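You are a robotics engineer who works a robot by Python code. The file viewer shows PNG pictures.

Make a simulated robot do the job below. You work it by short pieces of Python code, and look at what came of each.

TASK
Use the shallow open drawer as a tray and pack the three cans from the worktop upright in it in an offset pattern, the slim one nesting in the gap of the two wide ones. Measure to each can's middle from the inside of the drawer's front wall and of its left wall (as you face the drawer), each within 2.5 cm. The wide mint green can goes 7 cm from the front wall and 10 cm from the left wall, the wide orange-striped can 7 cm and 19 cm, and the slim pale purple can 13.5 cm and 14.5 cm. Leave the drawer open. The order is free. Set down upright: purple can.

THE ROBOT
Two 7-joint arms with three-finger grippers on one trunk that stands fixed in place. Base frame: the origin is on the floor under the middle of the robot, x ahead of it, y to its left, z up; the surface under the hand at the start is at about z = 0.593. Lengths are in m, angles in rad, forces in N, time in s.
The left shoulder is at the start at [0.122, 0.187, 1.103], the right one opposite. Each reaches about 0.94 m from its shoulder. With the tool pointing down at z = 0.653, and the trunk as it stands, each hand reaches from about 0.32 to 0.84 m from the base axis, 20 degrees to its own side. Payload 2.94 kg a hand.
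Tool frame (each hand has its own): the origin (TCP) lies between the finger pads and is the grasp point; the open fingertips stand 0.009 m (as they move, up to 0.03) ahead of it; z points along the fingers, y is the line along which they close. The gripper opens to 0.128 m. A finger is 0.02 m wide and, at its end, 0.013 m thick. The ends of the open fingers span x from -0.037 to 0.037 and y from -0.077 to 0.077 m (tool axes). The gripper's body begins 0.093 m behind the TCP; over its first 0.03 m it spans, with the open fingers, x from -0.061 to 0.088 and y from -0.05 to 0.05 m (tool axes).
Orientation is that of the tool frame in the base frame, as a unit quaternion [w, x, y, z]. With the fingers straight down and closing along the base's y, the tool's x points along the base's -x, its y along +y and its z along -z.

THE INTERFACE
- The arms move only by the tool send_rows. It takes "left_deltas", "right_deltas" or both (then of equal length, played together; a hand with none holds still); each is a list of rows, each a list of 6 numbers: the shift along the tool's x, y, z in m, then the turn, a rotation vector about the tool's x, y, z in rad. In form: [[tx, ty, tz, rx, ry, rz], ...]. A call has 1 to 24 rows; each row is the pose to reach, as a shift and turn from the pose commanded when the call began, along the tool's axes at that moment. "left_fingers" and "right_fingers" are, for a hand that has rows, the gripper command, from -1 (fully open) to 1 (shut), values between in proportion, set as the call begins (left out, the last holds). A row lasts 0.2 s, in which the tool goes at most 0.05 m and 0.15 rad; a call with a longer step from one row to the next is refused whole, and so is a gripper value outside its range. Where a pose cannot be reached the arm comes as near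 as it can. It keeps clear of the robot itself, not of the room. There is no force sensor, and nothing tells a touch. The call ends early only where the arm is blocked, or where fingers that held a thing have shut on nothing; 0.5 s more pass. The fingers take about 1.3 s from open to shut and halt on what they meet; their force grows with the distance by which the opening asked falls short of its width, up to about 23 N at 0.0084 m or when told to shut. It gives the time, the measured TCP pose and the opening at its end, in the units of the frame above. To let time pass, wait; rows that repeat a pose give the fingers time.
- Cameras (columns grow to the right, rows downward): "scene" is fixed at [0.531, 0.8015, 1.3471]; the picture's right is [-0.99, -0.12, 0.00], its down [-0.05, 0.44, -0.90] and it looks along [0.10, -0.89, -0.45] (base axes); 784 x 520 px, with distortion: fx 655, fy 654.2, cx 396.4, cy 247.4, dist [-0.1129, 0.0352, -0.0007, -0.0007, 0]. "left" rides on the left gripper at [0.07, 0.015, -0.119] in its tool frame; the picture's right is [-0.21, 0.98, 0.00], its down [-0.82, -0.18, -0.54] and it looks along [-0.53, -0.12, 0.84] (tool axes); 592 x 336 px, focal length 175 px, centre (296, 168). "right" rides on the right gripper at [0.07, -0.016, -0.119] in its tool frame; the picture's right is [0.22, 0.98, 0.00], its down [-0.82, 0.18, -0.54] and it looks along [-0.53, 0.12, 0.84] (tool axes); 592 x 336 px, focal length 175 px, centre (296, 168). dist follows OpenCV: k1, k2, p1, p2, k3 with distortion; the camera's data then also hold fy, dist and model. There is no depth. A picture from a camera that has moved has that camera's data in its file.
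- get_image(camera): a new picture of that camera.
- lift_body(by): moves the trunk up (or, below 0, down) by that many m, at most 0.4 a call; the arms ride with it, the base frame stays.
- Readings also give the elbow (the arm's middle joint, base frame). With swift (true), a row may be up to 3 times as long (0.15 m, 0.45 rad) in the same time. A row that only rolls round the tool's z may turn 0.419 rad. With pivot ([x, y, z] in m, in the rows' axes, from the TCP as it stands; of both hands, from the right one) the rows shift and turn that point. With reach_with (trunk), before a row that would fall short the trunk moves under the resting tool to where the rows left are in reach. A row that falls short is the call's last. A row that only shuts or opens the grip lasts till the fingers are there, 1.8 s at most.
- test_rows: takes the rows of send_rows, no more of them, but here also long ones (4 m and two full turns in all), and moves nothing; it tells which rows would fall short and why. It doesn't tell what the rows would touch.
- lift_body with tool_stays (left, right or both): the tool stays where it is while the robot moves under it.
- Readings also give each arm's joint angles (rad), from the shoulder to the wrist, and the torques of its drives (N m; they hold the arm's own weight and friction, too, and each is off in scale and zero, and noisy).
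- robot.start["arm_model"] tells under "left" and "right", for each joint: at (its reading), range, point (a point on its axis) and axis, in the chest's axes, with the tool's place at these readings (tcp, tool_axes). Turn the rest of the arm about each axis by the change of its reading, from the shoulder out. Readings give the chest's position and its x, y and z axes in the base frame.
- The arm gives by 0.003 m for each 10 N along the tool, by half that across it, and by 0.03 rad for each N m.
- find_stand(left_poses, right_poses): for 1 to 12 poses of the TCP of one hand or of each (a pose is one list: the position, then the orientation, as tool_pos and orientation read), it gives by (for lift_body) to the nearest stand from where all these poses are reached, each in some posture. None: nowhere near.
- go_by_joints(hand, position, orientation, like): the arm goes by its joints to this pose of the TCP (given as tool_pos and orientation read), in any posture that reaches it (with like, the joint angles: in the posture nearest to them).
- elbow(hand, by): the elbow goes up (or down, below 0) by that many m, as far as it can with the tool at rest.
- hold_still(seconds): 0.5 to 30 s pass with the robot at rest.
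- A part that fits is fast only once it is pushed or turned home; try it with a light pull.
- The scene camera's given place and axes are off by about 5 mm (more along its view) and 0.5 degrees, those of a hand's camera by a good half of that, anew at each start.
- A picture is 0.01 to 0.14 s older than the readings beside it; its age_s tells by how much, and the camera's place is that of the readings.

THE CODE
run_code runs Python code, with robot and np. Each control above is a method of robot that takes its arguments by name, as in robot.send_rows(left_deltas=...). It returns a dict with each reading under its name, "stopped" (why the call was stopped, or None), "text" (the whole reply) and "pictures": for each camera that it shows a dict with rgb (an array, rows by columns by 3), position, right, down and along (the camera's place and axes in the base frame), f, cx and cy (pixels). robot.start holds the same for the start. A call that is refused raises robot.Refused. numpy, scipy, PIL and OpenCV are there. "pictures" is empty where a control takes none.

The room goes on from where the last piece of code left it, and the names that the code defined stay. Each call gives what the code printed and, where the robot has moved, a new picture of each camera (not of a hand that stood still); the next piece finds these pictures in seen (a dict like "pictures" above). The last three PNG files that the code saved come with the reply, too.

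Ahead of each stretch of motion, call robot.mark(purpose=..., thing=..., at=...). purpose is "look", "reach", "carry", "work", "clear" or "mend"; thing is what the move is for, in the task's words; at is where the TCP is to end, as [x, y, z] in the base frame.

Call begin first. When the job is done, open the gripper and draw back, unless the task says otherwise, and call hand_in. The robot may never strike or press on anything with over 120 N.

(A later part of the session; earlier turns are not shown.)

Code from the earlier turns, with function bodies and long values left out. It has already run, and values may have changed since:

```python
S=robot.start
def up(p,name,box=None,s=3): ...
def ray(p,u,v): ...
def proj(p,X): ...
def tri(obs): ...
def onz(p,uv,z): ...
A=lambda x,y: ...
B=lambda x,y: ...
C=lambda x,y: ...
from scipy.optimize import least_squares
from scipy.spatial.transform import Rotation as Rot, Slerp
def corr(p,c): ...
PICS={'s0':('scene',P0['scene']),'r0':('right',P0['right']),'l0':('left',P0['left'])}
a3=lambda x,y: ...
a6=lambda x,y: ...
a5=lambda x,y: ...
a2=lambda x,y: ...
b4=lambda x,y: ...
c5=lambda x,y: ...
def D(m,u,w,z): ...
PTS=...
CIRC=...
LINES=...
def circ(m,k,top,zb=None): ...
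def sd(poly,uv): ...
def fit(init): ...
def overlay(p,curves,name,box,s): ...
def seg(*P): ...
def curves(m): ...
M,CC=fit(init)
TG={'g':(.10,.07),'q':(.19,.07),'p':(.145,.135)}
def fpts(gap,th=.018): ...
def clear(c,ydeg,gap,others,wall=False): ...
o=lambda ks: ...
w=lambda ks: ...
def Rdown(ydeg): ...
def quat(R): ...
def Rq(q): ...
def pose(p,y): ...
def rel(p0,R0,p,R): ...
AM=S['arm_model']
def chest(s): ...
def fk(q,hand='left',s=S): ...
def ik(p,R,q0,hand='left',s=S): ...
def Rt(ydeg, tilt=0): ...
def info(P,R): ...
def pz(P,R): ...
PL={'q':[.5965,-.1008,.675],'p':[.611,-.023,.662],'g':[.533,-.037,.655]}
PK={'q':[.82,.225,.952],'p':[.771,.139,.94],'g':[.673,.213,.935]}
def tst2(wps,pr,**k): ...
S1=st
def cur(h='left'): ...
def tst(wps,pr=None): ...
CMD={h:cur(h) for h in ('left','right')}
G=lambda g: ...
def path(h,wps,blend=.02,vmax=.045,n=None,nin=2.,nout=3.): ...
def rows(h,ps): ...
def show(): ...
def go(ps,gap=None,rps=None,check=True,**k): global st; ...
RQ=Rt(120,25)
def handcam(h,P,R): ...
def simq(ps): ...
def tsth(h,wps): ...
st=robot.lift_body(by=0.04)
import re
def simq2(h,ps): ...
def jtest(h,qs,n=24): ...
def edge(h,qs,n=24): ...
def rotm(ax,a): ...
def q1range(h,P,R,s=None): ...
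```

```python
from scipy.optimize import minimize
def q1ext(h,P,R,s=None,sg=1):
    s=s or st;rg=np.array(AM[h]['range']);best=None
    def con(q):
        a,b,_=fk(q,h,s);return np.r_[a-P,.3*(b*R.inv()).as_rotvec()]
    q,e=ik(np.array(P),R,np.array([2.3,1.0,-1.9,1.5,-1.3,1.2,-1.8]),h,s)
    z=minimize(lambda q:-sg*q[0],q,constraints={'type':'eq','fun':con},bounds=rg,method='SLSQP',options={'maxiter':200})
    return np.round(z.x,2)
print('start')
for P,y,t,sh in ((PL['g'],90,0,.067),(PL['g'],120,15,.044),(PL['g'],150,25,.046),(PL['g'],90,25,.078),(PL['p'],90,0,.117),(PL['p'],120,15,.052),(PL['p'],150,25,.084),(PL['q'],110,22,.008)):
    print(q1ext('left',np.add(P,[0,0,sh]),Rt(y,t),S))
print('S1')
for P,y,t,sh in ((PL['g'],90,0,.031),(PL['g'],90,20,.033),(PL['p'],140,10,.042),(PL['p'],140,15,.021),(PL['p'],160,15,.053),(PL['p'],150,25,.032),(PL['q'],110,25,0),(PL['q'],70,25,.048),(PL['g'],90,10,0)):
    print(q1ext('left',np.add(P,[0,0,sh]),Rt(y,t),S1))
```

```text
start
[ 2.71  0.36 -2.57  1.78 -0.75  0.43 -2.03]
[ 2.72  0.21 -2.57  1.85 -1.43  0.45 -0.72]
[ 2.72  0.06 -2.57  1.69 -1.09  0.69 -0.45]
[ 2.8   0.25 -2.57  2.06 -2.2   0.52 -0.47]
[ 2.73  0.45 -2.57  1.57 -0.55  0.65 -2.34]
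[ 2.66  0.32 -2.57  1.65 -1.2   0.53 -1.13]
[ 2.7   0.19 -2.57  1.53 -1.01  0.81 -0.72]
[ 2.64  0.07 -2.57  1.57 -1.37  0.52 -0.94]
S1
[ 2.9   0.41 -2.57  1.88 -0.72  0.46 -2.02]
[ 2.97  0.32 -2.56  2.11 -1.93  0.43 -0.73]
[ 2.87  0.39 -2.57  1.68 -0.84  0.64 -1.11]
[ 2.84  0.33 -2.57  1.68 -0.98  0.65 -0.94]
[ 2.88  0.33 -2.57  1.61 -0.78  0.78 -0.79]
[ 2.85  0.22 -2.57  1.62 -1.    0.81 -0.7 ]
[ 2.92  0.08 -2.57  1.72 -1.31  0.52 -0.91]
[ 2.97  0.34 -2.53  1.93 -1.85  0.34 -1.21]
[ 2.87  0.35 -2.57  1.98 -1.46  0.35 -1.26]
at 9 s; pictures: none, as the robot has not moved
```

```python
zs=[1.0884,1.0484,1.0059];px=np.polyfit(zs,[.0759,.0834,.0945],1);pp=np.polyfit(zs,np.arcsin([.574,.6032,.633]),1)
def fake(z):
    a=np.polyval(pp,z);return {'chest position':[np.polyval(px,z),0,z],'chest axes':[[np.cos(a),0,-np.sin(a)],[0,1,0],[np.sin(a),0,np.cos(a)]]}
RG=np.array(AM['left']['range'])
def ik1(P,R,q1,s=None,x0=(.9,-1.9,1.5,-1.3,1.1,-1.7)):
    s=s or st
    def r(x):
        a,b,_=fk([q1,*x],'left',s);return np.r_[a-P,.3*(b*R.inv()).as_rotvec()]
    z=least_squares(r,np.clip(x0,RG[1:,0]+1e-3,RG[1:,1]-1e-3),bounds=(RG[1:,0],RG[1:,1]));return np.r_[q1,z.x],np.linalg.norm(z.fun)
KEY=[('q lift',[.81,.22,1.065],Rt(120,25)),('q pick',PK['q'],Rt(120,25)),('q over',[.62,.08,1.06],Rt(110,25)),('q place',PL['q'],Rt(110,25)),
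('p pre',[.768,.139,1.0],Rt(140,15)),('p pick',PK['p'],Rt(140,15)),('p place',PL['p'],Rt(145,15)),('p0 pre',[.768,.139,1.0],Rt(150,0)),('p0 place',PL['p'],Rt(150,0)),('g pre',[.673,.213,.995],Rt(90,0)),('g place',PL['g'],Rt(90,0))]
for z in (.99,.96,.93):
    print('chest',z)
    for n,P,R in KEY:
        print(' ',n.ljust(8),*[(np.round(q,2),round(float(e),3)) for q,e in (ik1(np.array(P),R,q1,fake(z)) for q1 in (2.83,2.96))])
```

```text
chest 0.99
  q lift   (array([ 2.83,  1.02, -1.84,  1.02, -1.43,  1.57, -2.12]), 0.0) (array([ 2.96,  0.97, -2.14,  1.01, -1.22,  1.45, -2.15]), 0.0)
  q pick   (array([ 2.83,  1.04, -2.14,  1.21, -1.33,  1.27, -2.  ]), 0.0) (array([ 2.96,  0.95, -2.44,  1.2 , -1.1 ,  1.12, -2.06]), 0.0)
  q over   (array([ 2.83,  1.14, -1.48,  1.78, -1.42,  1.77, -1.6 ]), 0.0) (array([ 2.96,  1.14, -1.66,  1.78, -1.35,  1.67, -1.62]), 0.0)
  q place  (array([ 2.83,  0.29, -2.35,  1.76, -1.52,  0.78, -0.87]), 0.0) (array([ 2.96,  0.12, -2.53,  1.76, -1.31,  0.56, -0.93]), 0.0)
  p pre    (array([ 2.83,  0.9 , -1.96,  1.07, -1.21,  1.61, -1.64]), 0.0) (array([ 2.96,  0.83, -2.27,  1.07, -0.98,  1.48, -1.71]), 0.0)
  p pick   (array([ 2.83,  0.89, -2.11,  1.17, -1.14,  1.44, -1.6 ]), 0.0) (array([ 2.96,  0.79, -2.42,  1.17, -0.89,  1.3 , -1.69]), 0.0)
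  p place  (array([ 2.83,  0.35, -2.53,  1.67, -1.01,  0.7 , -0.85]), 0.0) (array([ 2.96,  0.31, -2.57,  1.79, -0.98,  0.63, -0.79]), 0.041)
  p0 pre   (array([ 2.83,  0.83, -2.14,  0.81, -0.83,  1.65, -1.69]), 0.0) (array([ 2.96,  0.73, -2.57,  0.84, -0.47,  1.53, -1.81]), 0.004)
  p0 place (array([ 2.83,  0.47, -2.57,  1.68, -0.68,  0.59, -1.15]), 0.01) (array([ 2.96,  0.46, -2.57,  1.82, -0.75,  0.55, -1.  ]), 0.059)
  g pre    (array([ 2.83,  1.27, -1.84,  1.39, -1.1 ,  1.7 , -2.49]), 0.0) (array([ 2.96,  1.23, -2.06,  1.39, -1.  ,  1.62, -2.54]), 0.0)
  g place  (array([ 2.83,  0.49, -2.47,  1.89, -0.99,  0.53, -1.82]), 0.0) (array([ 2.96,  0.38, -2.57,  1.94, -0.78,  0.43, -1.92]), 0.024)
chest 0.96
  q lift   (array([ 2.83,  1.01, -1.68,  0.96, -1.53,  1.68, -2.16]), 0.0) (array([ 2.96,  0.99, -1.98,  0.96, -1.32,  1.56, -2.17]), 0.0)
  q pick   (array([ 2.83,  1.08, -1.98,  1.2 , -1.41,  1.39, -2.01]), 0.0) (array([ 2.96,  1.02, -2.26,  1.19, -1.23,  1.26, -2.05]), 0.0)
  q over   (array([ 2.83,  1.12, -1.36,  1.73, -1.43,  1.88, -1.62]), 0.0) (array([ 2.96,  1.14, -1.54,  1.73, -1.36,  1.78, -1.63]), 0.0)
  q place  (array([ 2.83,  0.4 , -2.22,  1.81, -1.57,  0.94, -0.9 ]), 0.0) (array([ 2.96,  0.28, -2.39,  1.8 , -1.42,  0.74, -0.92]), 0.0)
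  p pre    (array([ 2.83,  0.91, -1.8 ,  1.04, -1.3 ,  1.73, -1.65]), 0.0) (array([ 2.96,  0.86, -2.1 ,  1.03, -1.09,  1.6 , -1.69]), 0.0)
  p pick   (array([ 2.83,  0.93, -1.96,  1.16, -1.24,  1.57, -1.59]), 0.0) (array([ 2.96,  0.86, -2.24,  1.15, -1.03,  1.44, -1.65]), 0.0)
  p place  (array([ 2.83,  0.5 , -2.37,  1.72, -1.18,  0.87, -0.76]), 0.0) (array([ 2.96,  0.35, -2.57,  1.73, -0.92,  0.69, -0.89]), 0.006)
  p0 pre   (array([ 2.83,  0.84, -1.95,  0.76, -0.98,  1.77, -1.66]), 0.0) (array([ 2.96,  0.76, -2.4 ,  0.75, -0.61,  1.66, -1.78]), 0.0)
  p0 place (array([ 2.83,  0.6 , -2.44,  1.7 , -0.86,  0.72, -1.03]), 0.0) (array([ 2.96,  0.5 , -2.57,  1.76, -0.68,  0.61, -1.11]), 0.023)
  g pre    (array([ 2.83,  1.27, -1.71,  1.36, -1.13,  1.81, -2.47]), 0.0) (array([ 2.96,  1.25, -1.93,  1.36, -1.04,  1.73, -2.52]), 0.0)
  g place  (array([ 2.83,  0.63, -2.33,  1.93, -1.14,  0.69, -1.71]), 0.0) (array([ 2.96,  0.48, -2.52,  1.93, -0.84,  0.51, -1.92]), 0.0)
chest 0.93
  q lift   (array([ 2.83,  0.99, -1.51,  0.89, -1.66,  1.79, -2.2 ]), 0.0) (array([ 2.96,  0.98, -1.83,  0.89, -1.43,  1.67, -2.21]), 0.0)
  q pick   (array([ 2.83,  1.1 , -1.84,  1.17, -1.48,  1.5 , -2.03]), 0.0) (array([ 2.96,  1.06, -2.1 ,  1.17, -1.32,  1.39, -2.05]), 0.0)
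  q over   (array([ 2.83,  1.09, -1.24,  1.67, -1.45,  1.99, -1.63]), 0.0) (array([ 2.96,  1.11, -1.43,  1.67, -1.38,  1.89, -1.65]), 0.0)
  q place  (array([ 2.83,  0.5 , -2.1 ,  1.84, -1.59,  1.07, -0.92]), 0.0) (array([ 2.96,  0.4 , -2.26,  1.84, -1.47,  0.9 , -0.93]), 0.0)
  p pre    (array([ 2.83,  0.91, -1.65,  0.99, -1.41,  1.85, -1.66]), 0.0) (array([ 2.96,  0.88, -1.95,  0.98, -1.2 ,  1.72, -1.69]), 0.0)
  p pick   (array([ 2.83,  0.95, -1.81,  1.13, -1.32,  1.68, -1.59]), 0.0) (array([ 2.96,  0.91, -2.09,  1.13, -1.13,  1.56, -1.63]), 0.0)
  p place  (array([ 2.83,  0.61, -2.23,  1.76, -1.27,  1.03, -0.72]), 0.0) (array([ 2.96,  0.49, -2.43,  1.76, -1.07,  0.84, -0.82]), 0.0)
  p0 pre   (array([ 2.83,  0.84, -1.75,  0.69, -1.13,  1.89, -1.66]), 0.0) (array([ 2.96,  0.78, -2.2 ,  0.69, -0.78,  1.78, -1.74]), 0.0)
  p0 place (array([ 2.83,  0.72, -2.28,  1.74, -1.02,  0.86, -0.92]), 0.0) (array([ 2.96,  0.58, -2.5 ,  1.73, -0.73,  0.71, -1.11]), 0.0)
  g pre    (array([ 2.83,  1.26, -1.58,  1.31, -1.18,  1.92, -2.46]), 0.0) (array([ 2.96,  1.25, -1.8 ,  1.31, -1.09,  1.84, -2.5 ]), 0.0)
  g place  (array([ 2.83,  0.74, -2.2 ,  1.97, -1.21,  0.84, -1.66]), 0.0) (array([ 2.96,  0.63, -2.37,  1.97, -1.03,  0.68, -1.77]), 0.0)
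at 9 s; pictures: none, as the robot has not moved
```

```python
def goj(P,R,dq=.01,verbose=True):
    global st
    qs=np.array(st['left_joint angles']);P=np.array(P,float)
    qm,e=ik1(P,R,min(qs[0]+dq,2.96),None,qs[1:]);print('like',qm,e)
    if verbose:
        for s in np.linspace(0,1,5):
            a,b,c=fk(qs+s*(qm-qs),'left',st);print(a,c[3])
    try:
        st=robot.go_by_joints(hand='left',position=P.tolist(),orientation=quat(R),like=qm.tolist())
        CMD['left']=cur() if st['stopped'] else (P,R);print(st['text']);return not st['stopped']
    except robot.Refused as e: print('refused',e);return False
robot.mark(purpose='reach',thing='wide orange-striped can',at=[0.816,0.222,0.955])
goj([.785,.212,1.14],RQ,.02)
```

```text
like [ 2.818   1.0113 -1.8588  1.033  -1.3975  1.5791 -2.109 ] 1.4953822667621219e-09
[0.4356 0.2361 1.1133] [0.2714 0.4923 1.2037]
[0.5289 0.2108 1.1231] [0.3151 0.456  1.2255]
[0.622  0.1977 1.1241] [0.353  0.4126 1.2431]
[0.7092 0.199  1.1256] [0.3844 0.3633 1.2562]
[0.785 0.212 1.14 ] [0.4086 0.3095 1.2643]
t: 9.6
left_tool_pos: [0.4352, 0.2362, 1.1134]
left_orientation: [0.003, -0.003, 1.0, 0.001]
left_finger_gap: 0.1047
left_joint angles: [2.796, 1.67, -1.389, 2.033, -0.918, 1.965, -2.053]
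left_joint torques: [9.88, -4.39, 3.85, -3.94, -0.03, 0.06, -0.05]
left_elbow: [0.2724, 0.4909, 1.2046]
right_tool_pos: [0.553, -0.41, 0.9479]
right_orientation: [0.086, -0.006, 0.972, 0.218]
right_finger_gap: 0.1278
right_joint angles: [2.18, 2.014, -1.48, 1.698, -0.913, 1.36, -3.011]
right_joint torques: [7.52, 1.88, 13.78, -2.43, 0.74, -0.22, -0.09]
right_elbow: [0.179, -0.5418, 1.1424]
trunk travel left (down, up): [-0.248, 0.299]
chest position: [0.0836, 0.0, 1.0484]
chest axes: [[0.7974, 0.0, -0.6034], [0.0, 1.0, 0.0], [0.6034, 0.0, 0.7974]]
stopped (left hand): the arm was blocked (arm near the robot's body); the commanded pose is now the measured one
at 10 s; pictures: scene
```

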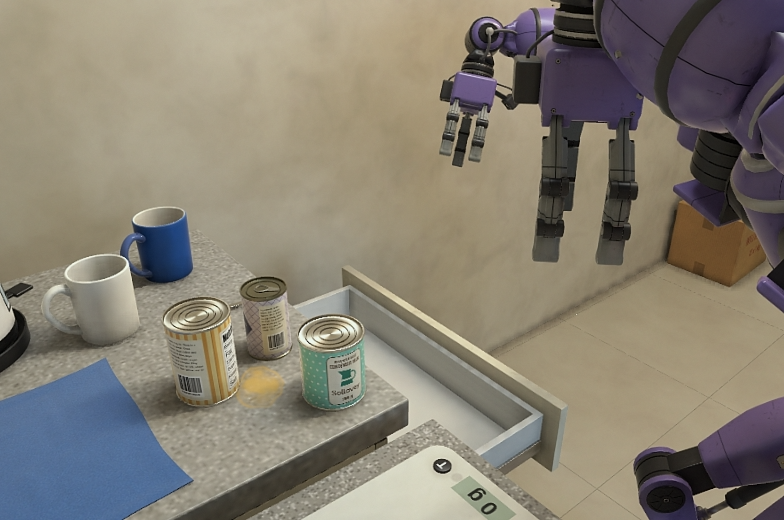

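```python
for q1 in np.arange(1.7,3.25,.1):
    q=[q1,.5,-1.57,.45,-1.3,.7,-1.0]
    P,R,_=fk(q,'left',st)
    print(round(q1,2),q1range('left',P,R),robot.find_stand(left_poses=[pz(P,R)])['by'],tsth('left',[(P,R)]))
```

```text
1.7 (1.5, 1.9) -0.2 left SHORT: row 1 (row 1: the robot's body; short by 0.397 m and 1.012 rad; other posture ok)
1.8 (1.6, 2.0) -0.2 left SHORT: row 1 (row 1: the robot's body; short by 0.362 m and 0.96 rad; other posture ok)
1.9 (1.7, 2.1) -0.2 left SHORT: row 1 (row 1: the robot's body; short by 0.336 m and 0.908 rad; other posture ok)
2.0 (1.8, 2.2) -0.2 left SHORT: row 1 (row 1: the robot's body; short by 0.313 m and 0.873 rad; other posture ok)
2.1 (1.9, 2.3) -0.2 left SHORT: row 1 (row 1: the robot's body; short by 0.269 m and 0.75 rad; other posture ok)
2.2 (2.0, 2.4) -0.2 left SHORT: row 1 (row 1: the robot's body; short by 0.223 m and 0.646 rad; other posture ok)
2.3 (2.1, 2.5) None left SHORT: row 1 (row 1: the robot's body; short by 0.182 m and 0.541 rad; other posture ok)
2.4 (2.2, 2.6) None left SHORT: row 1 (row 1: the robot's body; short by 0.142 m and 0.419 rad; the last pose is in reach with the trunk moved by -0.1 m)
2.5 (2.3, 2.7) None left SHORT: row 1 (row 1: the robot's body; short by 0.084 m and 0.244 rad; the last pose is in reach with the trunk moved by 0.1 m)
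2.6 (2.4, 2.8) None left SHORT: row 1 (row 1: the robot's body; short by 0.048 m and 0.14 rad; the last pose is in reach with the trunk moved by 0.1 m)
2.7 (2.5, 2.9) None left SHORT: row 1 (row 1: the robot's body; short by 0.023 m and 0.07 rad; the last pose is in reach with the trunk moved by 0.15 m)
2.8 (2.6, 2.97) 0.2 every row is in reach
2.9 (2.7, 2.97) 0.2 left SHORT: row 1 (row 1: the robot's body; short by 0.03 m and 0.087 rad; the last pose is in reach with the trunk moved by 0.15 m)
3.0 (2.8, 2.97) 0.2 left SHORT: row 1 (row 1: the robot's body; short by 0.047 m and 0.14 rad; the last pose is in reach with the trunk moved by 0.2 m)
3.1 (2.9, 2.97) 0.2 left SHORT: row 1 (row 1: the robot's body; short by 0.074 m and 0.209 rad; the last pose is in reach with the trunk moved by 0.2 m)
3.2 None 0.2 left SHORT: row 1 (row 1: the robot's body; short by 0.098 m and 0.262 rad; the last pose is in reach with the trunk moved by 0.2 m)
at 10 s; pictures: scene
```

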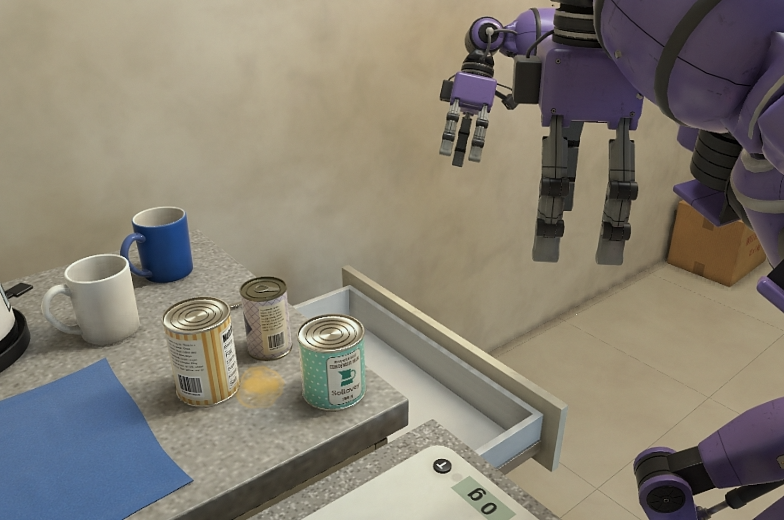

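```python
Pa,Ra=CMD['left'];Pb=np.array([.785,.212,1.16]);L=np.linalg.norm(Pb-Pa);sl=Slerp([0,1],Rot.concatenate([Ra,RQ]))
steps=np.linspace(.003,.022,24);u=np.cumsum(steps)/L
ps=[(Pa+(Pb-Pa)*a,sl(a)) for a in u]
print(np.round(simq2('left',ps)[::4],2))
robot.mark(purpose='reach',thing='wide orange-striped can',at=[0.816,0.222,0.955])
go(ps,.105)
```

```text
[[ 2.8   1.67 -1.39  2.03 -0.92  1.97 -2.05]
 [ 2.79  1.64 -1.4   1.99 -0.97  1.96 -2.05]
 [ 2.78  1.59 -1.41  1.91 -1.05  1.94 -2.05]
 [ 2.76  1.51 -1.43  1.81 -1.15  1.92 -2.05]
 [ 2.75  1.41 -1.46  1.65 -1.27  1.89 -2.06]
 [ 2.73  1.28 -1.5   1.44 -1.41  1.84 -2.07]]
t: 10.4
left_tool_pos: [0.4381, 0.2364, 1.1124]
left_orientation: [0.003, -0.003, 1.0, 0.001]
left_finger_gap: 0.1047
left_joint angles: [2.793, 1.67, -1.386, 2.033, -0.92, 1.965, -2.053]
left_joint torques: [9.72, -4.46, 3.75, -4.05, -0.04, 0.03, -0.08]
left_elbow: [0.274, 0.4935, 1.2023]
right_tool_pos: [0.5529, -0.41, 0.948]
right_orientation: [0.086, -0.006, 0.972, 0.218]
right_finger_gap: 0.1278
right_joint angles: [2.18, 2.014, -1.48, 1.698, -0.913, 1.36, -3.011]
right_joint torques: [8.1, 1.74, 14.14, -3.29, 0.73, -0.28, -0.08]
right_elbow: [0.179, -0.5418, 1.1424]
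left joints allow a turn about the tool's z of: [0.0, -5.061]
trunk travel left (down, up): [-0.248, 0.299]
chest position: [0.0836, 0.0001, 1.0484]
chest axes: [[0.7974, 0.0, -0.6034], [0.0, 1.0, -0.0001], [0.6034, 0.0, 0.7974]]
stopped in row 2 (left hand): the arm was blocked (arm near the robot's body); the commanded pose is now the measured one
t 10.4 stopped stopped in row 2 (left hand): the arm was blocked (arm near the robot's body); the commanded pose is now the measured one 
pos [0.4381, 0.2364, 1.1124] cmd [0.4381 0.2364 1.1124] roterr [0. 0. 0.] gap 0.1047 
q [2.793, 1.67, -1.386, 2.033, -0.92, 1.965, -2.053] tau [9.72, -4.46, 3.75, -4.05, -0.04, 0.03, -0.08] 
elbow [0.274, 0.4935, 1.2023] chest [0.0836, 0.0001, 1.0484]
at 10 s; pictures: scene
```

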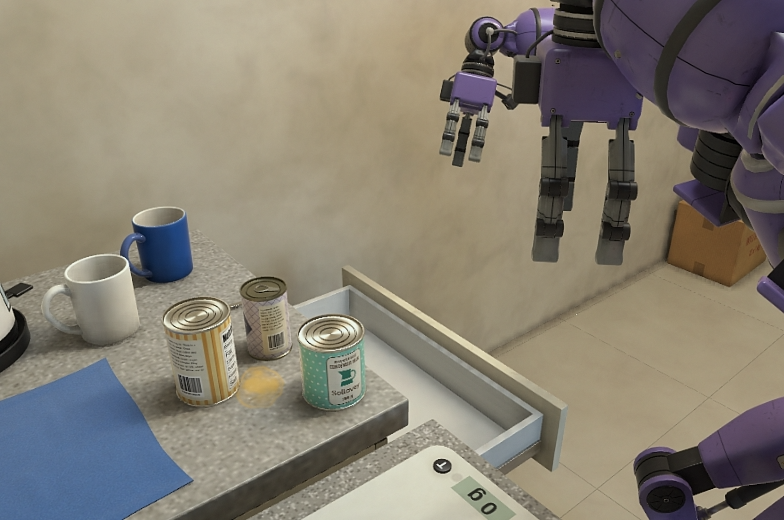

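```python
robot.mark(purpose='mend',thing='left elbow, away from the body guard',at=CMD['left'][0].tolist())
try:
    st=robot.elbow(hand='left',by=0.02);print(st['text'])
    if st['stopped']: CMD['left']=cur()
except robot.Refused as e: print('refused',e)
```

```text
t: 11.0
left_tool_pos: [0.4381, 0.236, 1.1126]
left_orientation: [0.003, -0.003, 1.0, 0.001]
left_finger_gap: 0.1047
left_joint angles: [2.862, 1.672, -1.47, 2.033, -0.918, 1.95, -2.065]
left_joint torques: [8.97, -5.15, 3.96, -3.89, -0.07, 0.08, -0.05]
left_elbow: [0.2672, 0.4922, 1.2102]
right_tool_pos: [0.5528, -0.4102, 0.948]
right_orientation: [0.086, -0.006, 0.972, 0.218]
right_finger_gap: 0.1278
right_joint angles: [2.18, 2.014, -1.48, 1.698, -0.911, 1.36, -3.012]
right_joint torques: [7.89, 1.95, 13.71, -2.59, 0.82, -0.36, -0.11]
right_elbow: [0.1772, -0.5378, 1.1423]
trunk travel left (down, up): [-0.248, 0.299]
chest position: [0.0833, -0.0001, 1.0487]
chest axes: [[0.7977, 0.0001, -0.603], [0.0, 1.0, 0.0001], [0.603, -0.0001, 0.7977]]
at 11 s; pictures: scene
```

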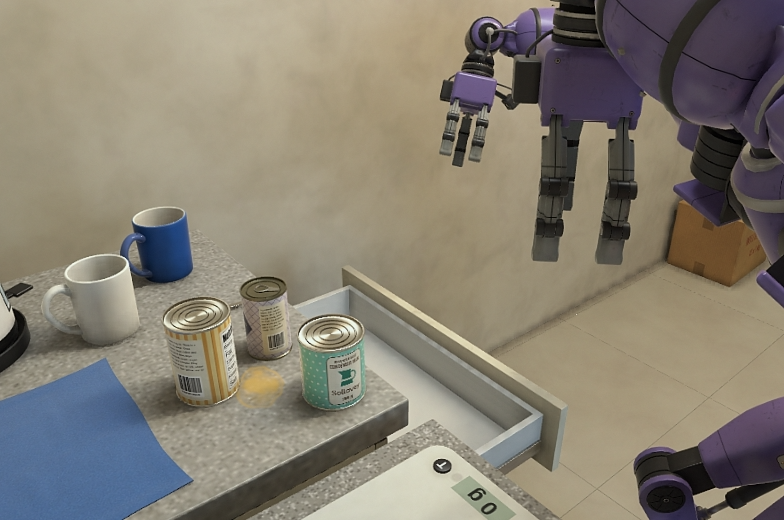

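```python
for q1 in np.arange(2.4,3.15,.1):
    q=[q1,.5,-1.57,.45,-1.3,.7,-1.0]
    P,R,_=fk(q,'left',st)
    print(round(q1,2),tsth('left',[(P,R)]))
for k,y,t in (('g',90,0),('p',140,15),('q',110,25),('p',150,25)):
    R=Rt(y,t);P=np.array(PL[k]);tx=tsth('left',[([.6,.1,1.03],R),([.61,.03,.96],R),([P[0],P[1],.85],R),(P,R)])
    sh=float(re.search(r'short by ([\d.]+)',tx).group(1)) if 'short by' in tx else 0
    print(tx,q1ext('left',P+[0,0,sh],R))
p_,R_=CMD['left'];tx=tsth('left',[(p_+[0,0,.003*i],R_) for i in range(1,25)]);print(tx)
for dz in (.01,.02,.03,.04,.05): print(dz,ik1(p_+[0,0,dz],R_,2.862,None,st['left_joint angles'][1:]),ik1(p_+[0,0,dz],R_,2.96,None,st['left_joint angles'][1:]))
```

```text
2.4 left SHORT: row 1 (row 1: the robot's body; short by 0.178 m and 0.541 rad; the last pose is in reach with the trunk moved by -0.15 m)
2.5 left SHORT: row 1 (row 1: the robot's body; short by 0.117 m and 0.367 rad; the last pose is in reach with the trunk moved by 0.1 m)
2.6 left SHORT: row 1 (row 1: the robot's body; short by 0.084 m and 0.244 rad; the last pose is in reach with the trunk moved by 0.15 m)
2.7 left SHORT: row 1 (row 1: the robot's body; short by 0.044 m and 0.14 rad; the last pose is in reach with the trunk moved by 0.15 m)
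2.8 left SHORT: row 1 (row 1: the robot's body; short by 0.048 m and 0.14 rad; the last pose is in reach with the trunk moved by 0.15 m)
2.9 left SHORT: row 1 (row 1: the robot's body; short by 0.046 m and 0.14 rad; the last pose is in reach with the trunk moved by 0.2 m)
3.0 left SHORT: row 1 (row 1: the robot's body; short by 0.054 m and 0.157 rad; the last pose is in reach with the trunk moved by 0.2 m)
3.1 left SHORT: row 1 (row 1: the robot's body; short by 0.073 m and 0.209 rad; the last pose is in reach with the trunk moved by 0.2 m)
left SHORT: row 4 (row 4: the robot's body; short by 0.161 m and 0.0 rad; other posture ok) [ 2.97  0.58 -2.44  1.88 -0.74  0.69 -2.04]
left SHORT: row 3, 4 (row 3: the robot's body; short by 0.023 m and 0.0 rad; other posture ok) [ 2.71  0.3  -2.57  1.61 -1.03  0.63 -0.92]
left SHORT: row 3, 4 (row 3: the robot's body; short by 0.07 m and 0.0 rad; other posture ok) [ 2.94  0.1  -2.57  1.72 -1.19  0.52 -1.05]
left SHORT: row 3, 4 (row 3: the robot's body; short by 0.072 m and 0.0 rad; other posture ok) [ 2.81  0.21 -2.57  1.59 -0.98  0.82 -0.74]
left SHORT: row 14, 15, 16, 17, 18, 19, 20, 21, 22, 23, 24 (row 14: joint 1, 6 at its end; short by 0.005 m and 0.0 rad; other posture ok)
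0.01 (array([ 2.862 ,  1.6595, -1.4513,  2.0064, -0.9127,  1.972 , -2.0656]), np.float64(5.506526860874394e-14)) (array([ 2.96  ,  1.6611, -1.5679,  2.0068, -0.9098,  1.9503, -2.0838]), np.float64(9.825870673439646e-09))
0.02 (array([ 2.862 ,  1.6466, -1.4296,  1.9813, -0.9041,  1.9958, -2.0625]), np.float64(1.2972858186698781e-11)) (array([ 2.96  ,  1.6489, -1.5472,  1.9818, -0.9007,  1.9731, -2.082 ]), np.float64(2.962790244174991e-07))
0.03 (array([ 2.862 ,  1.6375, -1.4124,  1.9626, -0.8979,  2.0071, -2.0598]), np.float64(0.003504365401677158)) (array([ 2.96  ,  1.6361, -1.5267,  1.9562, -0.8924,  1.996 , -2.08  ]), np.float64(3.491484250520119e-08))
0.04 (array([ 2.862 ,  1.6323, -1.3993,  1.9502, -0.8936,  2.0071, -2.0579]), np.float64(0.01018839295733308)) (array([ 2.96  ,  1.6263, -1.5105,  1.9365, -0.8865,  2.0071, -2.078 ]), np.float64(0.0034042858628172933))
0.05 (array([ 2.862 ,  1.6271, -1.3861,  1.9376, -0.8895,  2.0071, -2.0559]), np.float64(0.01685152547692152)) (array([ 2.96  ,  1.6197, -1.4981,  1.9228, -0.8824,  2.0071, -2.0762]), np.float64(0.009989307530086073))
at 11 s; pictures: scene
```

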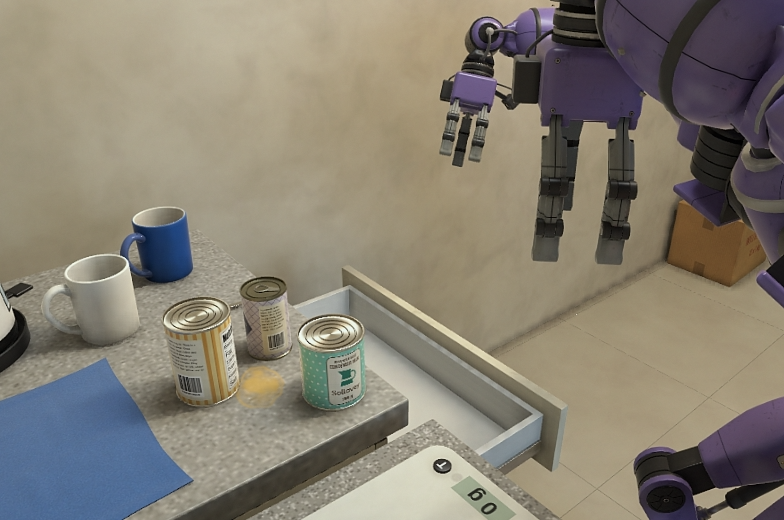

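```python
ps=path('left',[([.785,.212,1.14],RQ)],nin=2)
robot.mark(purpose='reach',thing='wide orange-striped can',at=[0.816,0.222,0.955])
go(ps,.105)
```

```text
t 13.7 stopped None 
pos [0.7843, 0.2111, 1.1391] cmd [0.785 0.212 1.14 ] roterr [-0.0043  0.0035 -0.0043] gap 0.1047 
q [2.861, 1.004, -1.95, 1.04, -1.332, 1.541, -2.115] tau [20.3, -0.07, 3.37, -4.46, -0.75, -0.27, -0.08] 
elbow [0.4026, 0.3078, 1.2718] chest [0.0837, -0.0001, 1.0486]
at 14 s; pictures: scene, left
```

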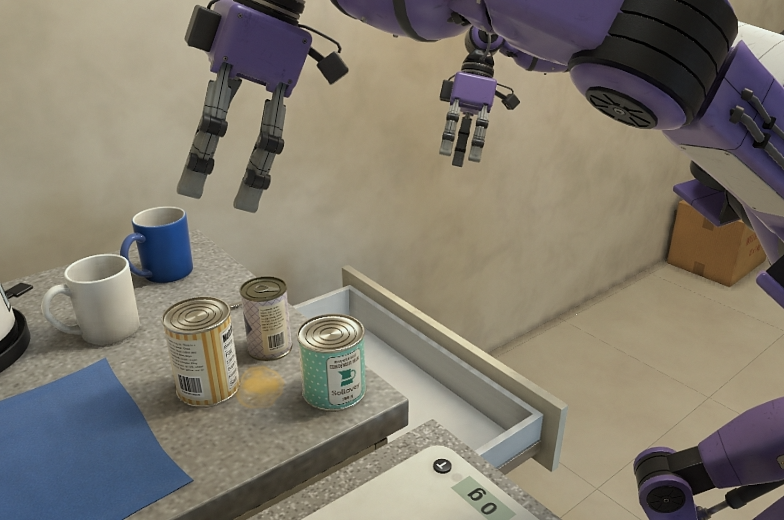

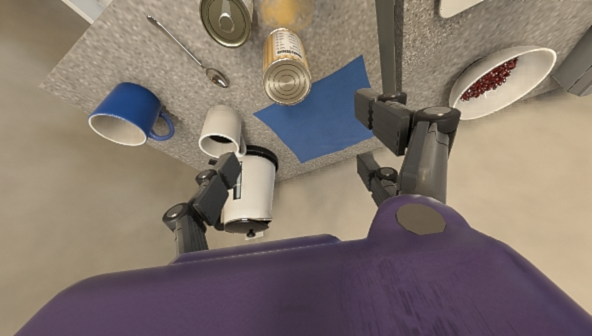

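```python
P4=dict(seen);S4=st
robot.mark(purpose='reach',thing='wide orange-striped can',at=[0.816,0.222,0.955])
st=robot.lift_body(by=-0.10);print(st['text'])
for h in CMD: CMD[h]=cur(h)
```

```text
t: 15.4
left_tool_pos: [0.7832, 0.2132, 1.0418]
left_orientation: [0.21, -0.253, 0.943, 0.054]
left_finger_gap: 0.1047
left_joint angles: [2.859, 1.112, -1.642, 1.183, -1.543, 1.714, -2.026]
left_joint torques: [18.66, -1.2, 4.2, -2.29, -0.62, -0.29, -0.07]
left_elbow: [0.4362, 0.3435, 1.1356]
right_tool_pos: [0.5701, -0.4094, 0.7986]
right_orientation: [0.043, 0.005, 0.975, 0.217]
right_finger_gap: 0.1278
right_joint angles: [2.166, 2.019, -1.463, 1.703, -0.913, 1.356, -3.012]
right_joint torques: [7.41, 2.35, 13.65, -2.1, 0.74, -0.11, -0.02]
right_elbow: [0.2134, -0.5409, 1.0267]
trunk travel left (down, up): [-0.148, 0.399]
chest position: [0.1133, -0.0008, 0.9419]
chest axes: [[0.7359, -0.0001, -0.6771], [0.0, 1.0, -0.0001], [0.6771, 0.0001, 0.7359]]
the right hand was carried 0.017 m aside
at 15 s; pictures: scene, right, left
```

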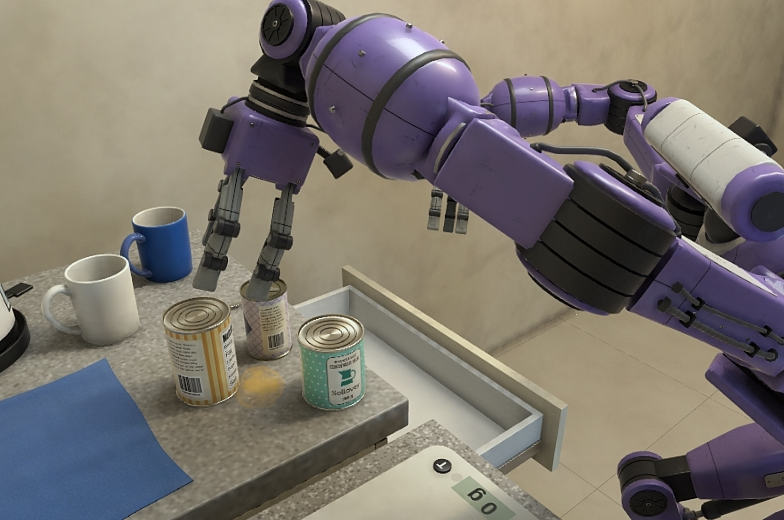

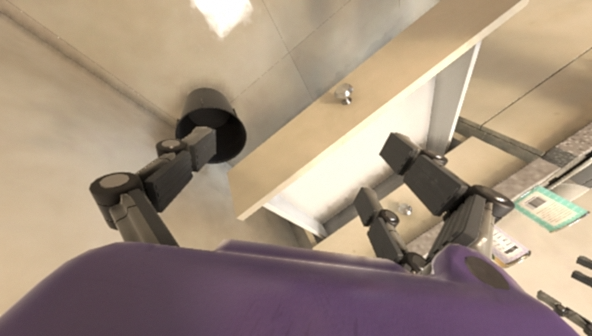

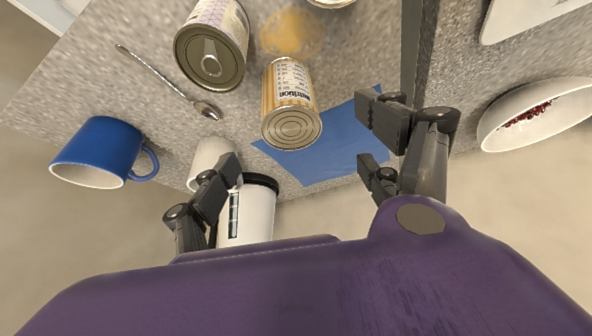

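```python
P5=dict(seen);S5=st
up(P4['left'],'a.png',(180,0,340,120),8)
up(P5['left'],'b.png',(160,0,360,160),7)
up(P5['left'],'c.png',(150,70,470,260),4)
print({k:v for k,v in P5['left'].items() if k!='rgb'})
```

```text
{'position': array([0.6755, 0.1695, 1.1212]), 'right': array([-0.3184,  0.9441,  0.0857]), 'down': array([0.5346, 0.104 , 0.8387]), 'along': array([ 0.7829,  0.3129, -0.5377]), 'f': 175.3, 'cx': 296.0, 'cy': 168.0, 'age_s': 0.031}
at 15 s; pictures: a.png, b.png, c.png
```

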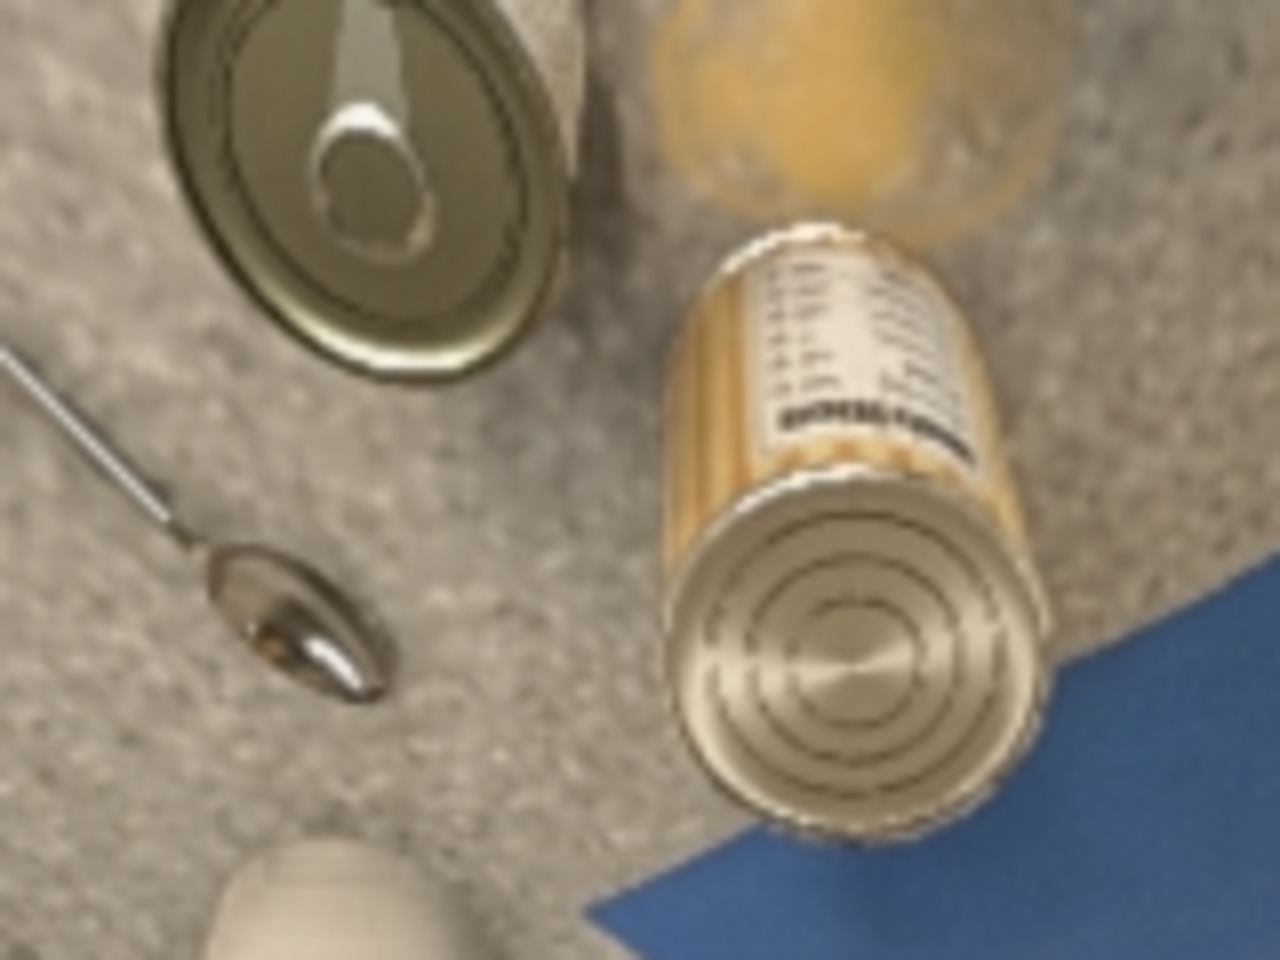

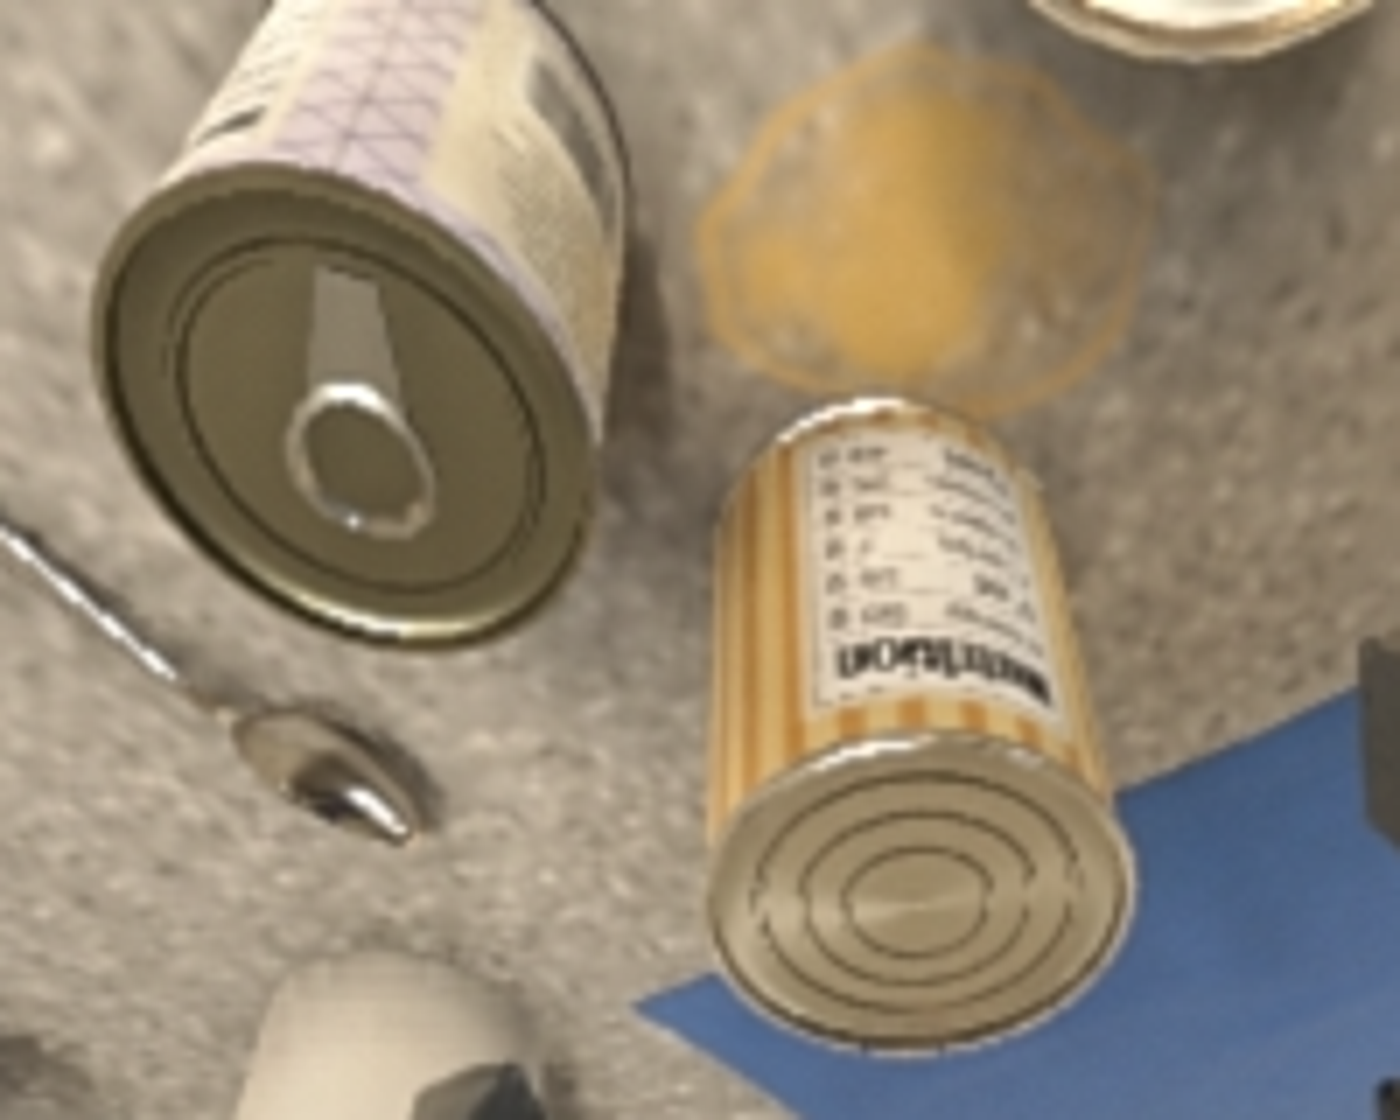

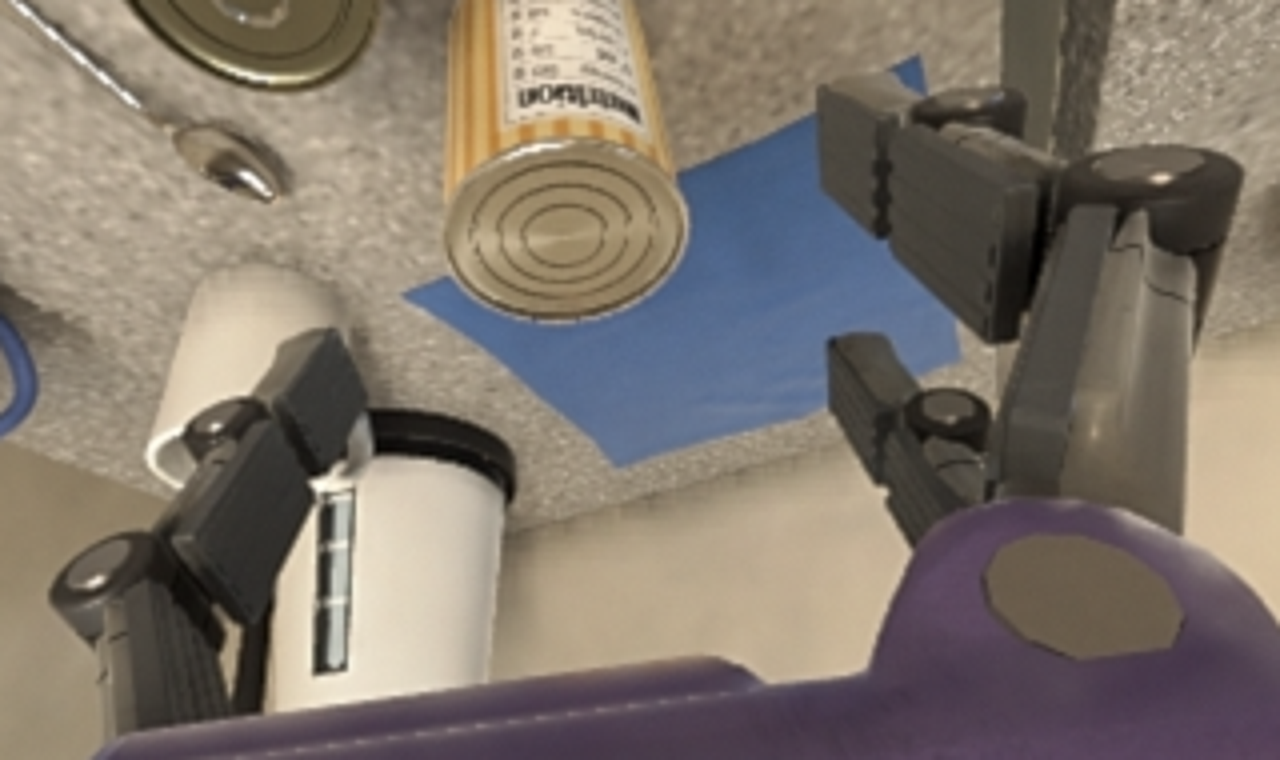

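```python
PICS['l4']=('left',P4['left']);PICS['l5']=('left',P5['left'])
d8=lambda x,y:('l4',(180+x/8-.5,y/8-.5))
e7=lambda x,y:('l5',(160+x/7-.5,y/7-.5))
f4=lambda x,y:('l5',(150+x/4-.5,70+y/4-.5))
CIRC+= [('q',1,[d8(*q) for q in [(664,650),(850,466),(1050,660),(865,842),(720,520),(990,515),(725,790),(1000,785)]]+[e7(*q) for q in [(706,905),(925,732),(1137,885),(915,1056),(770,785),(1075,777),(765,1010),(1075,1005)]]),
('q',0,[d8(820,224),d8(720,268),e7(875,397),e7(780,435)]),
('p',1,[d8(*q) for q in [(157,70),(420,384),(570,215),(230,280),(520,340)]]+[e7(*q) for q in [(90,330),(260,163),(597,490),(430,652),(200,545),(470,248),(545,608),(135,215)]]),
('p',0,[e7(600,85),e7(545,5)]),
('g',1,[e7(1200,62),e7(1090,38),e7(1320,35)])]
def tool(s,v): return np.array(s['left_tool_pos'])+Rq(s['left_orientation']).apply(v)
init=dict(M);init.update(tipz=.019,padz=-.002,c1x=.93,c1y=.19,c2x=.77,c2y=.33)
for x,y,zk,uv in [(.037,1,'tipz',(819,87)),(.017,1,'tipz',(821,187)),(-.017,1,'tipz',(827,340)),(-.037,1,'tipz',(829,410)),(.01,-1,'tipz',(336,328)),(-.01,-1,'tipz',(370,393)),(.037,1,'padz',(883,125)),(.017,1,'padz',(876,232)),(.01,-1,'padz',(277,403)),(-.01,-1,'padz',(317,472))]:
    PTS.append((lambda m,x=x,y=y,zk=zk:tool(S5,[x,y*.0523,m[zk]]),[f4(*uv)],1.5))
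PTS.append((lambda m:np.array([m['c1x'],m['c1y'],m['zw']+.001]),[a2(212,716),d8(582,912),e7(633,1005)],.7))
PTS.append((lambda m:np.array([m['c2x'],m['c2y'],m['zw']+.001]),[a3(160,750),f4(918,55)],.7))
g6=lambda x,y:('s0',(330+x/6-.5,270+y/6-.5));h6=lambda x,y:('r0',(210+x/6-.5,10+y/6-.5))
LINES[-1]=(lambda m:(D(m,0,0,m['zf']),D(m,m['W'],0,m['zf'])),[g6(1055,960),g6(620,645),g6(215,350)])
LINES.append((lambda m:(D(m,0,0,m['zf']),D(m,0,.3,m['zf'])),[h6(1000,195),h6(1068,415),h6(1150,680)]))
M,CC=fit(init)
overlay(corr(P5['left'],CC['left']),curves(M),'a.png',(160,0,360,160),6)
```

```text
rms 0.8789718391746709 max 2.794183974335209
{'ox': (0.4137, 0.0012), 'oy': (-0.0155, 0.0016), 'th': (-0.7867, 0.0025), 'W': (0.5116, 0.0021), 'zt': (0.6602, 0.0019), 't': (0.0123, 0.0008), 'zp': (0.6894, 0.0018), 'tp': (0.0166, 0.0011), 'e': (0.0434, 0.0009), 'zw': (0.8704, 0.0013), 'cu': (-0.0448, 0.0013), 'cw': (0.2913, 0.0014), 'zf': (0.5915, 0.0019), 'gx': (0.6743, 0.0006), 'gy': (0.2159, 0.0008), 'gr': (0.0371, 0.0003), 'gh': (0.0794, 0.0008), 'px': (0.7735, 0.0008), 'py': (0.1405, 0.0007), 'pr': (0.0286, 0.0002), 'ph': (0.0859, 0.0008), 'qx': (0.8222, 0.0008), 'qy': (0.2287, 0.0007), 'qr': (0.0371, 0.0003), 'qh': (0.1001, 0.0006), 'Tx': (0.5438, 0.0009), 'Ty': (0.3393, 0.0015), 'Tz': (0.8867, 0.002), 'kx': (0.5581, 0.001), 'ky': (0.2511, 0.0014), 'kz': (0.8683, 0.0015), 'tipz': (0.0151, 0.0018), 'padz': (-0.0159, 0.002), 'c1x': (0.9733, 0.0015), 'c1y': (0.1919, 0.0012), 'c2x': (0.7834, 0.001), 'c2y': (0.3725, 0.0012)}
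{'scene': array([-0.0003, -0.0012, -0.0044,  0.0036, -0.0015,  0.0052]), 'right': array([ 0.0006,  0.0033,  0.0007, -0.0002,  0.0068, -0.    ]), 'left': array([ 0.0007,  0.0032,  0.001 , -0.0044,  0.0063,  0.0042])}
at 15 s; pictures: a.png
```

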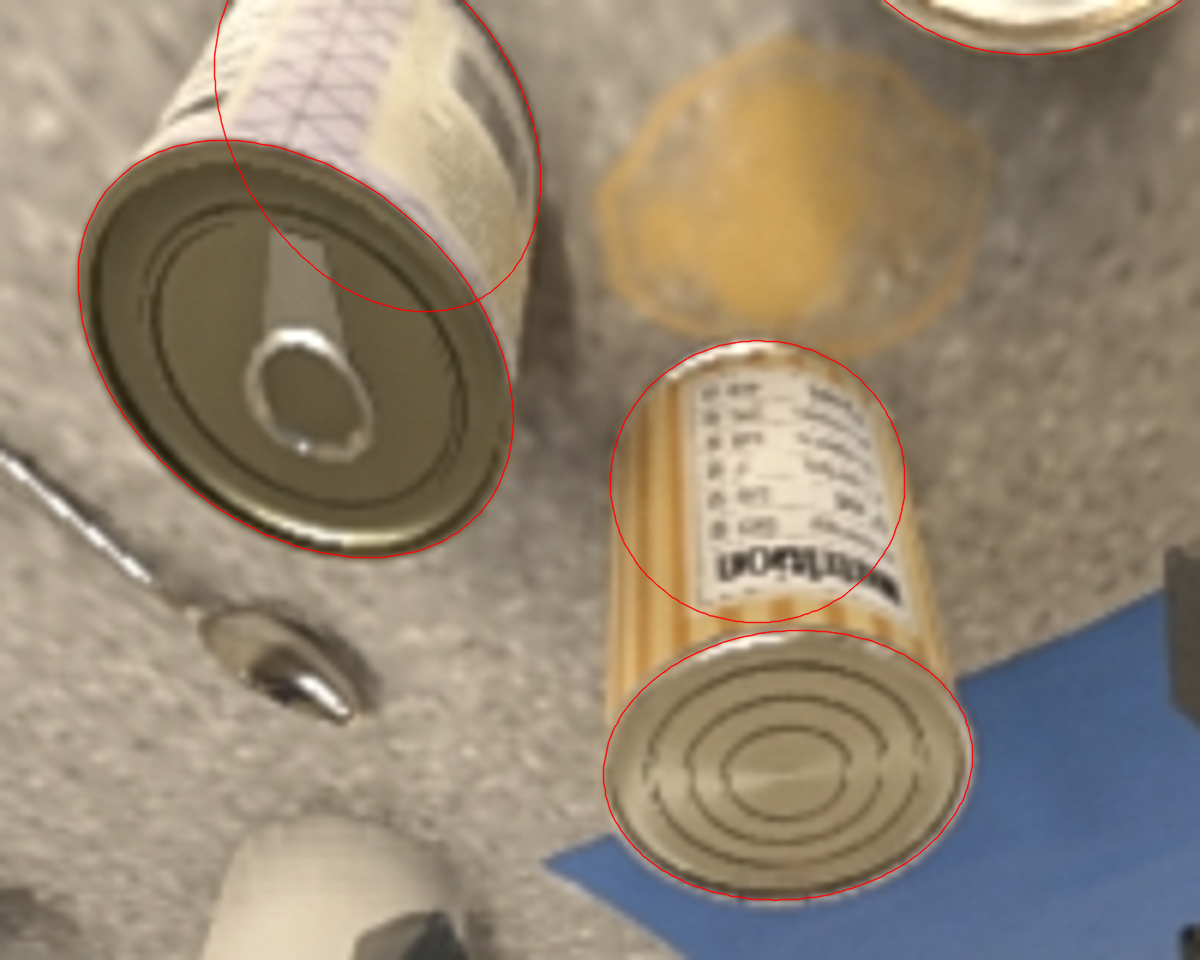

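```python
ZF=.5925
TGT={k:D(M,*v,ZF) for k,v in TG.items()};print(TGT)
def tcp_for(base,h,y,t,depth=.016,off=.001):
    R=Rt(y,t);v=R.apply([0,off,.0095]);return np.array([base[0]-v[0],base[1]-v[1],base[2]+h-depth]),R
BASE={k:np.array([M[k+'x'],M[k+'y'],M['zw']]) for k in 'gpq'}
for k,y,t,y2s,lift in (('q',120,25,(90,105,120),.11),('p',150,0,(150,),.03),('p',150,10,(150,),.03),('p',150,25,(140,150),.03),('g',90,0,(90,),.03)):
  for y2 in y2s:
    K,R=tcp_for(BASE[k],M[k+'h'],y,t);P,R2=tcp_for(TGT[k],M[k+'h'],y2,t)
    print(k,y,t,y2,K,P,tsth('left',[(K+[-.003,0,.055],R),(K,R),(K+[-.01,-.005,lift],R),([.62,.04,K[2]+lift-.01],R2),([P[0],P[1],.80],R2),(P-[0,0,.005],R2)]))
```

```text
{'g': array([ 0.5339, -0.0369,  0.5925]), 'q': array([ 0.5975, -0.1006,  0.5925]), 'p': array([ 0.6117, -0.0229,  0.5925])}
q 120 25 90 [0.8192 0.2259 0.9545] [ 0.5935 -0.1016  0.6766] every row is in reach
q 120 25 105 [0.8192 0.2259 0.9545] [ 0.5939 -0.1026  0.6766] every row is in reach
q 120 25 120 [0.8192 0.2259 0.9545] [ 0.5945 -0.1035  0.6766] every row is in reach
p 150 0 150 [0.7743 0.14   0.9404] [ 0.6126 -0.0234  0.6624] every row is in reach
p 150 10 150 [0.7735 0.1386 0.9404] [ 0.6118 -0.0248  0.6624] every row is in reach
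p 150 25 140 [0.7723 0.1365 0.9404] [ 0.6099 -0.0266  0.6624] every row is in reach
p 150 25 150 [0.7723 0.1365 0.9404] [ 0.6106 -0.0268  0.6624] every row is in reach
g 90 0 90 [0.6743 0.2149 0.9338] [ 0.5339 -0.0379  0.6559] every row is in reach
at 15 s; pictures: scene
```

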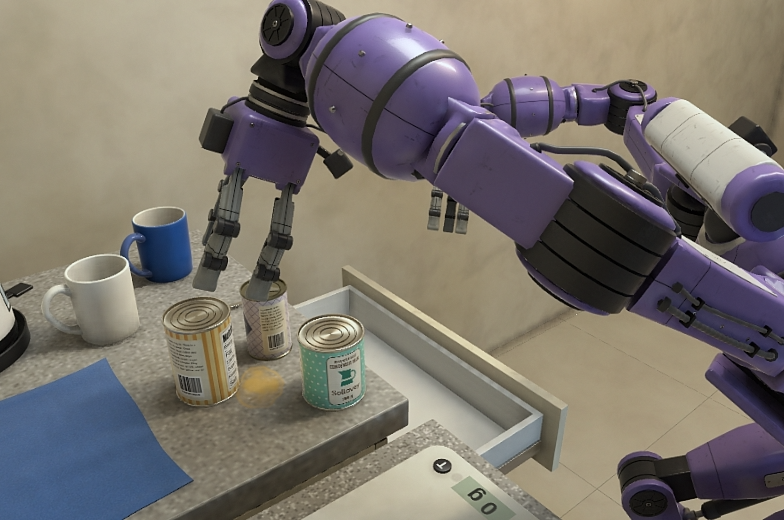

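```python
KQ,RQ=tcp_for(BASE['q'],M['qh'],120,25)
robot.mark(purpose='reach',thing='wide orange-striped can',at=KQ.tolist())
if go(path('left',[(KQ,RQ)],vmax=.028),.105):
    P6=dict(st['pictures']);S6=st
    go([CMD['left']],0.0,check=False)
    up(robot.get_image(camera='scene')['pictures']['scene'],'a.png',(130,220,380,430),5)
```

```text
t 17.1 stopped None 
pos [0.8199, 0.2241, 0.9534] cmd [0.8192 0.2259 0.9545] roterr [-0.0007  0.002   0.0007] gap 0.1047 
q [2.819, 1.11, -1.862, 1.208, -1.477, 1.478, -2.011] tau [20.01, -0.04, 4.68, -3.47, -0.75, -0.15, -0.05] 
elbow [0.4442, 0.3444, 1.1226] chest [0.1129, -0.0, 0.942]
t 18.4 stopped None 
pos [0.82, 0.224, 0.9534] cmd [0.8192 0.2259 0.9545] roterr [-0.0009  0.0044 -0.0016] gap 0.0734 
q [2.819, 1.11, -1.861, 1.208, -1.477, 1.478, -2.011] tau [20.23, -0.62, 4.53, -3.55, -0.74, -0.2, -0.06] 
elbow [0.4442, 0.3444, 1.1226] chest [0.1131, -0.0, 0.9419]
at 18 s; pictures: scene, left, a.png
```

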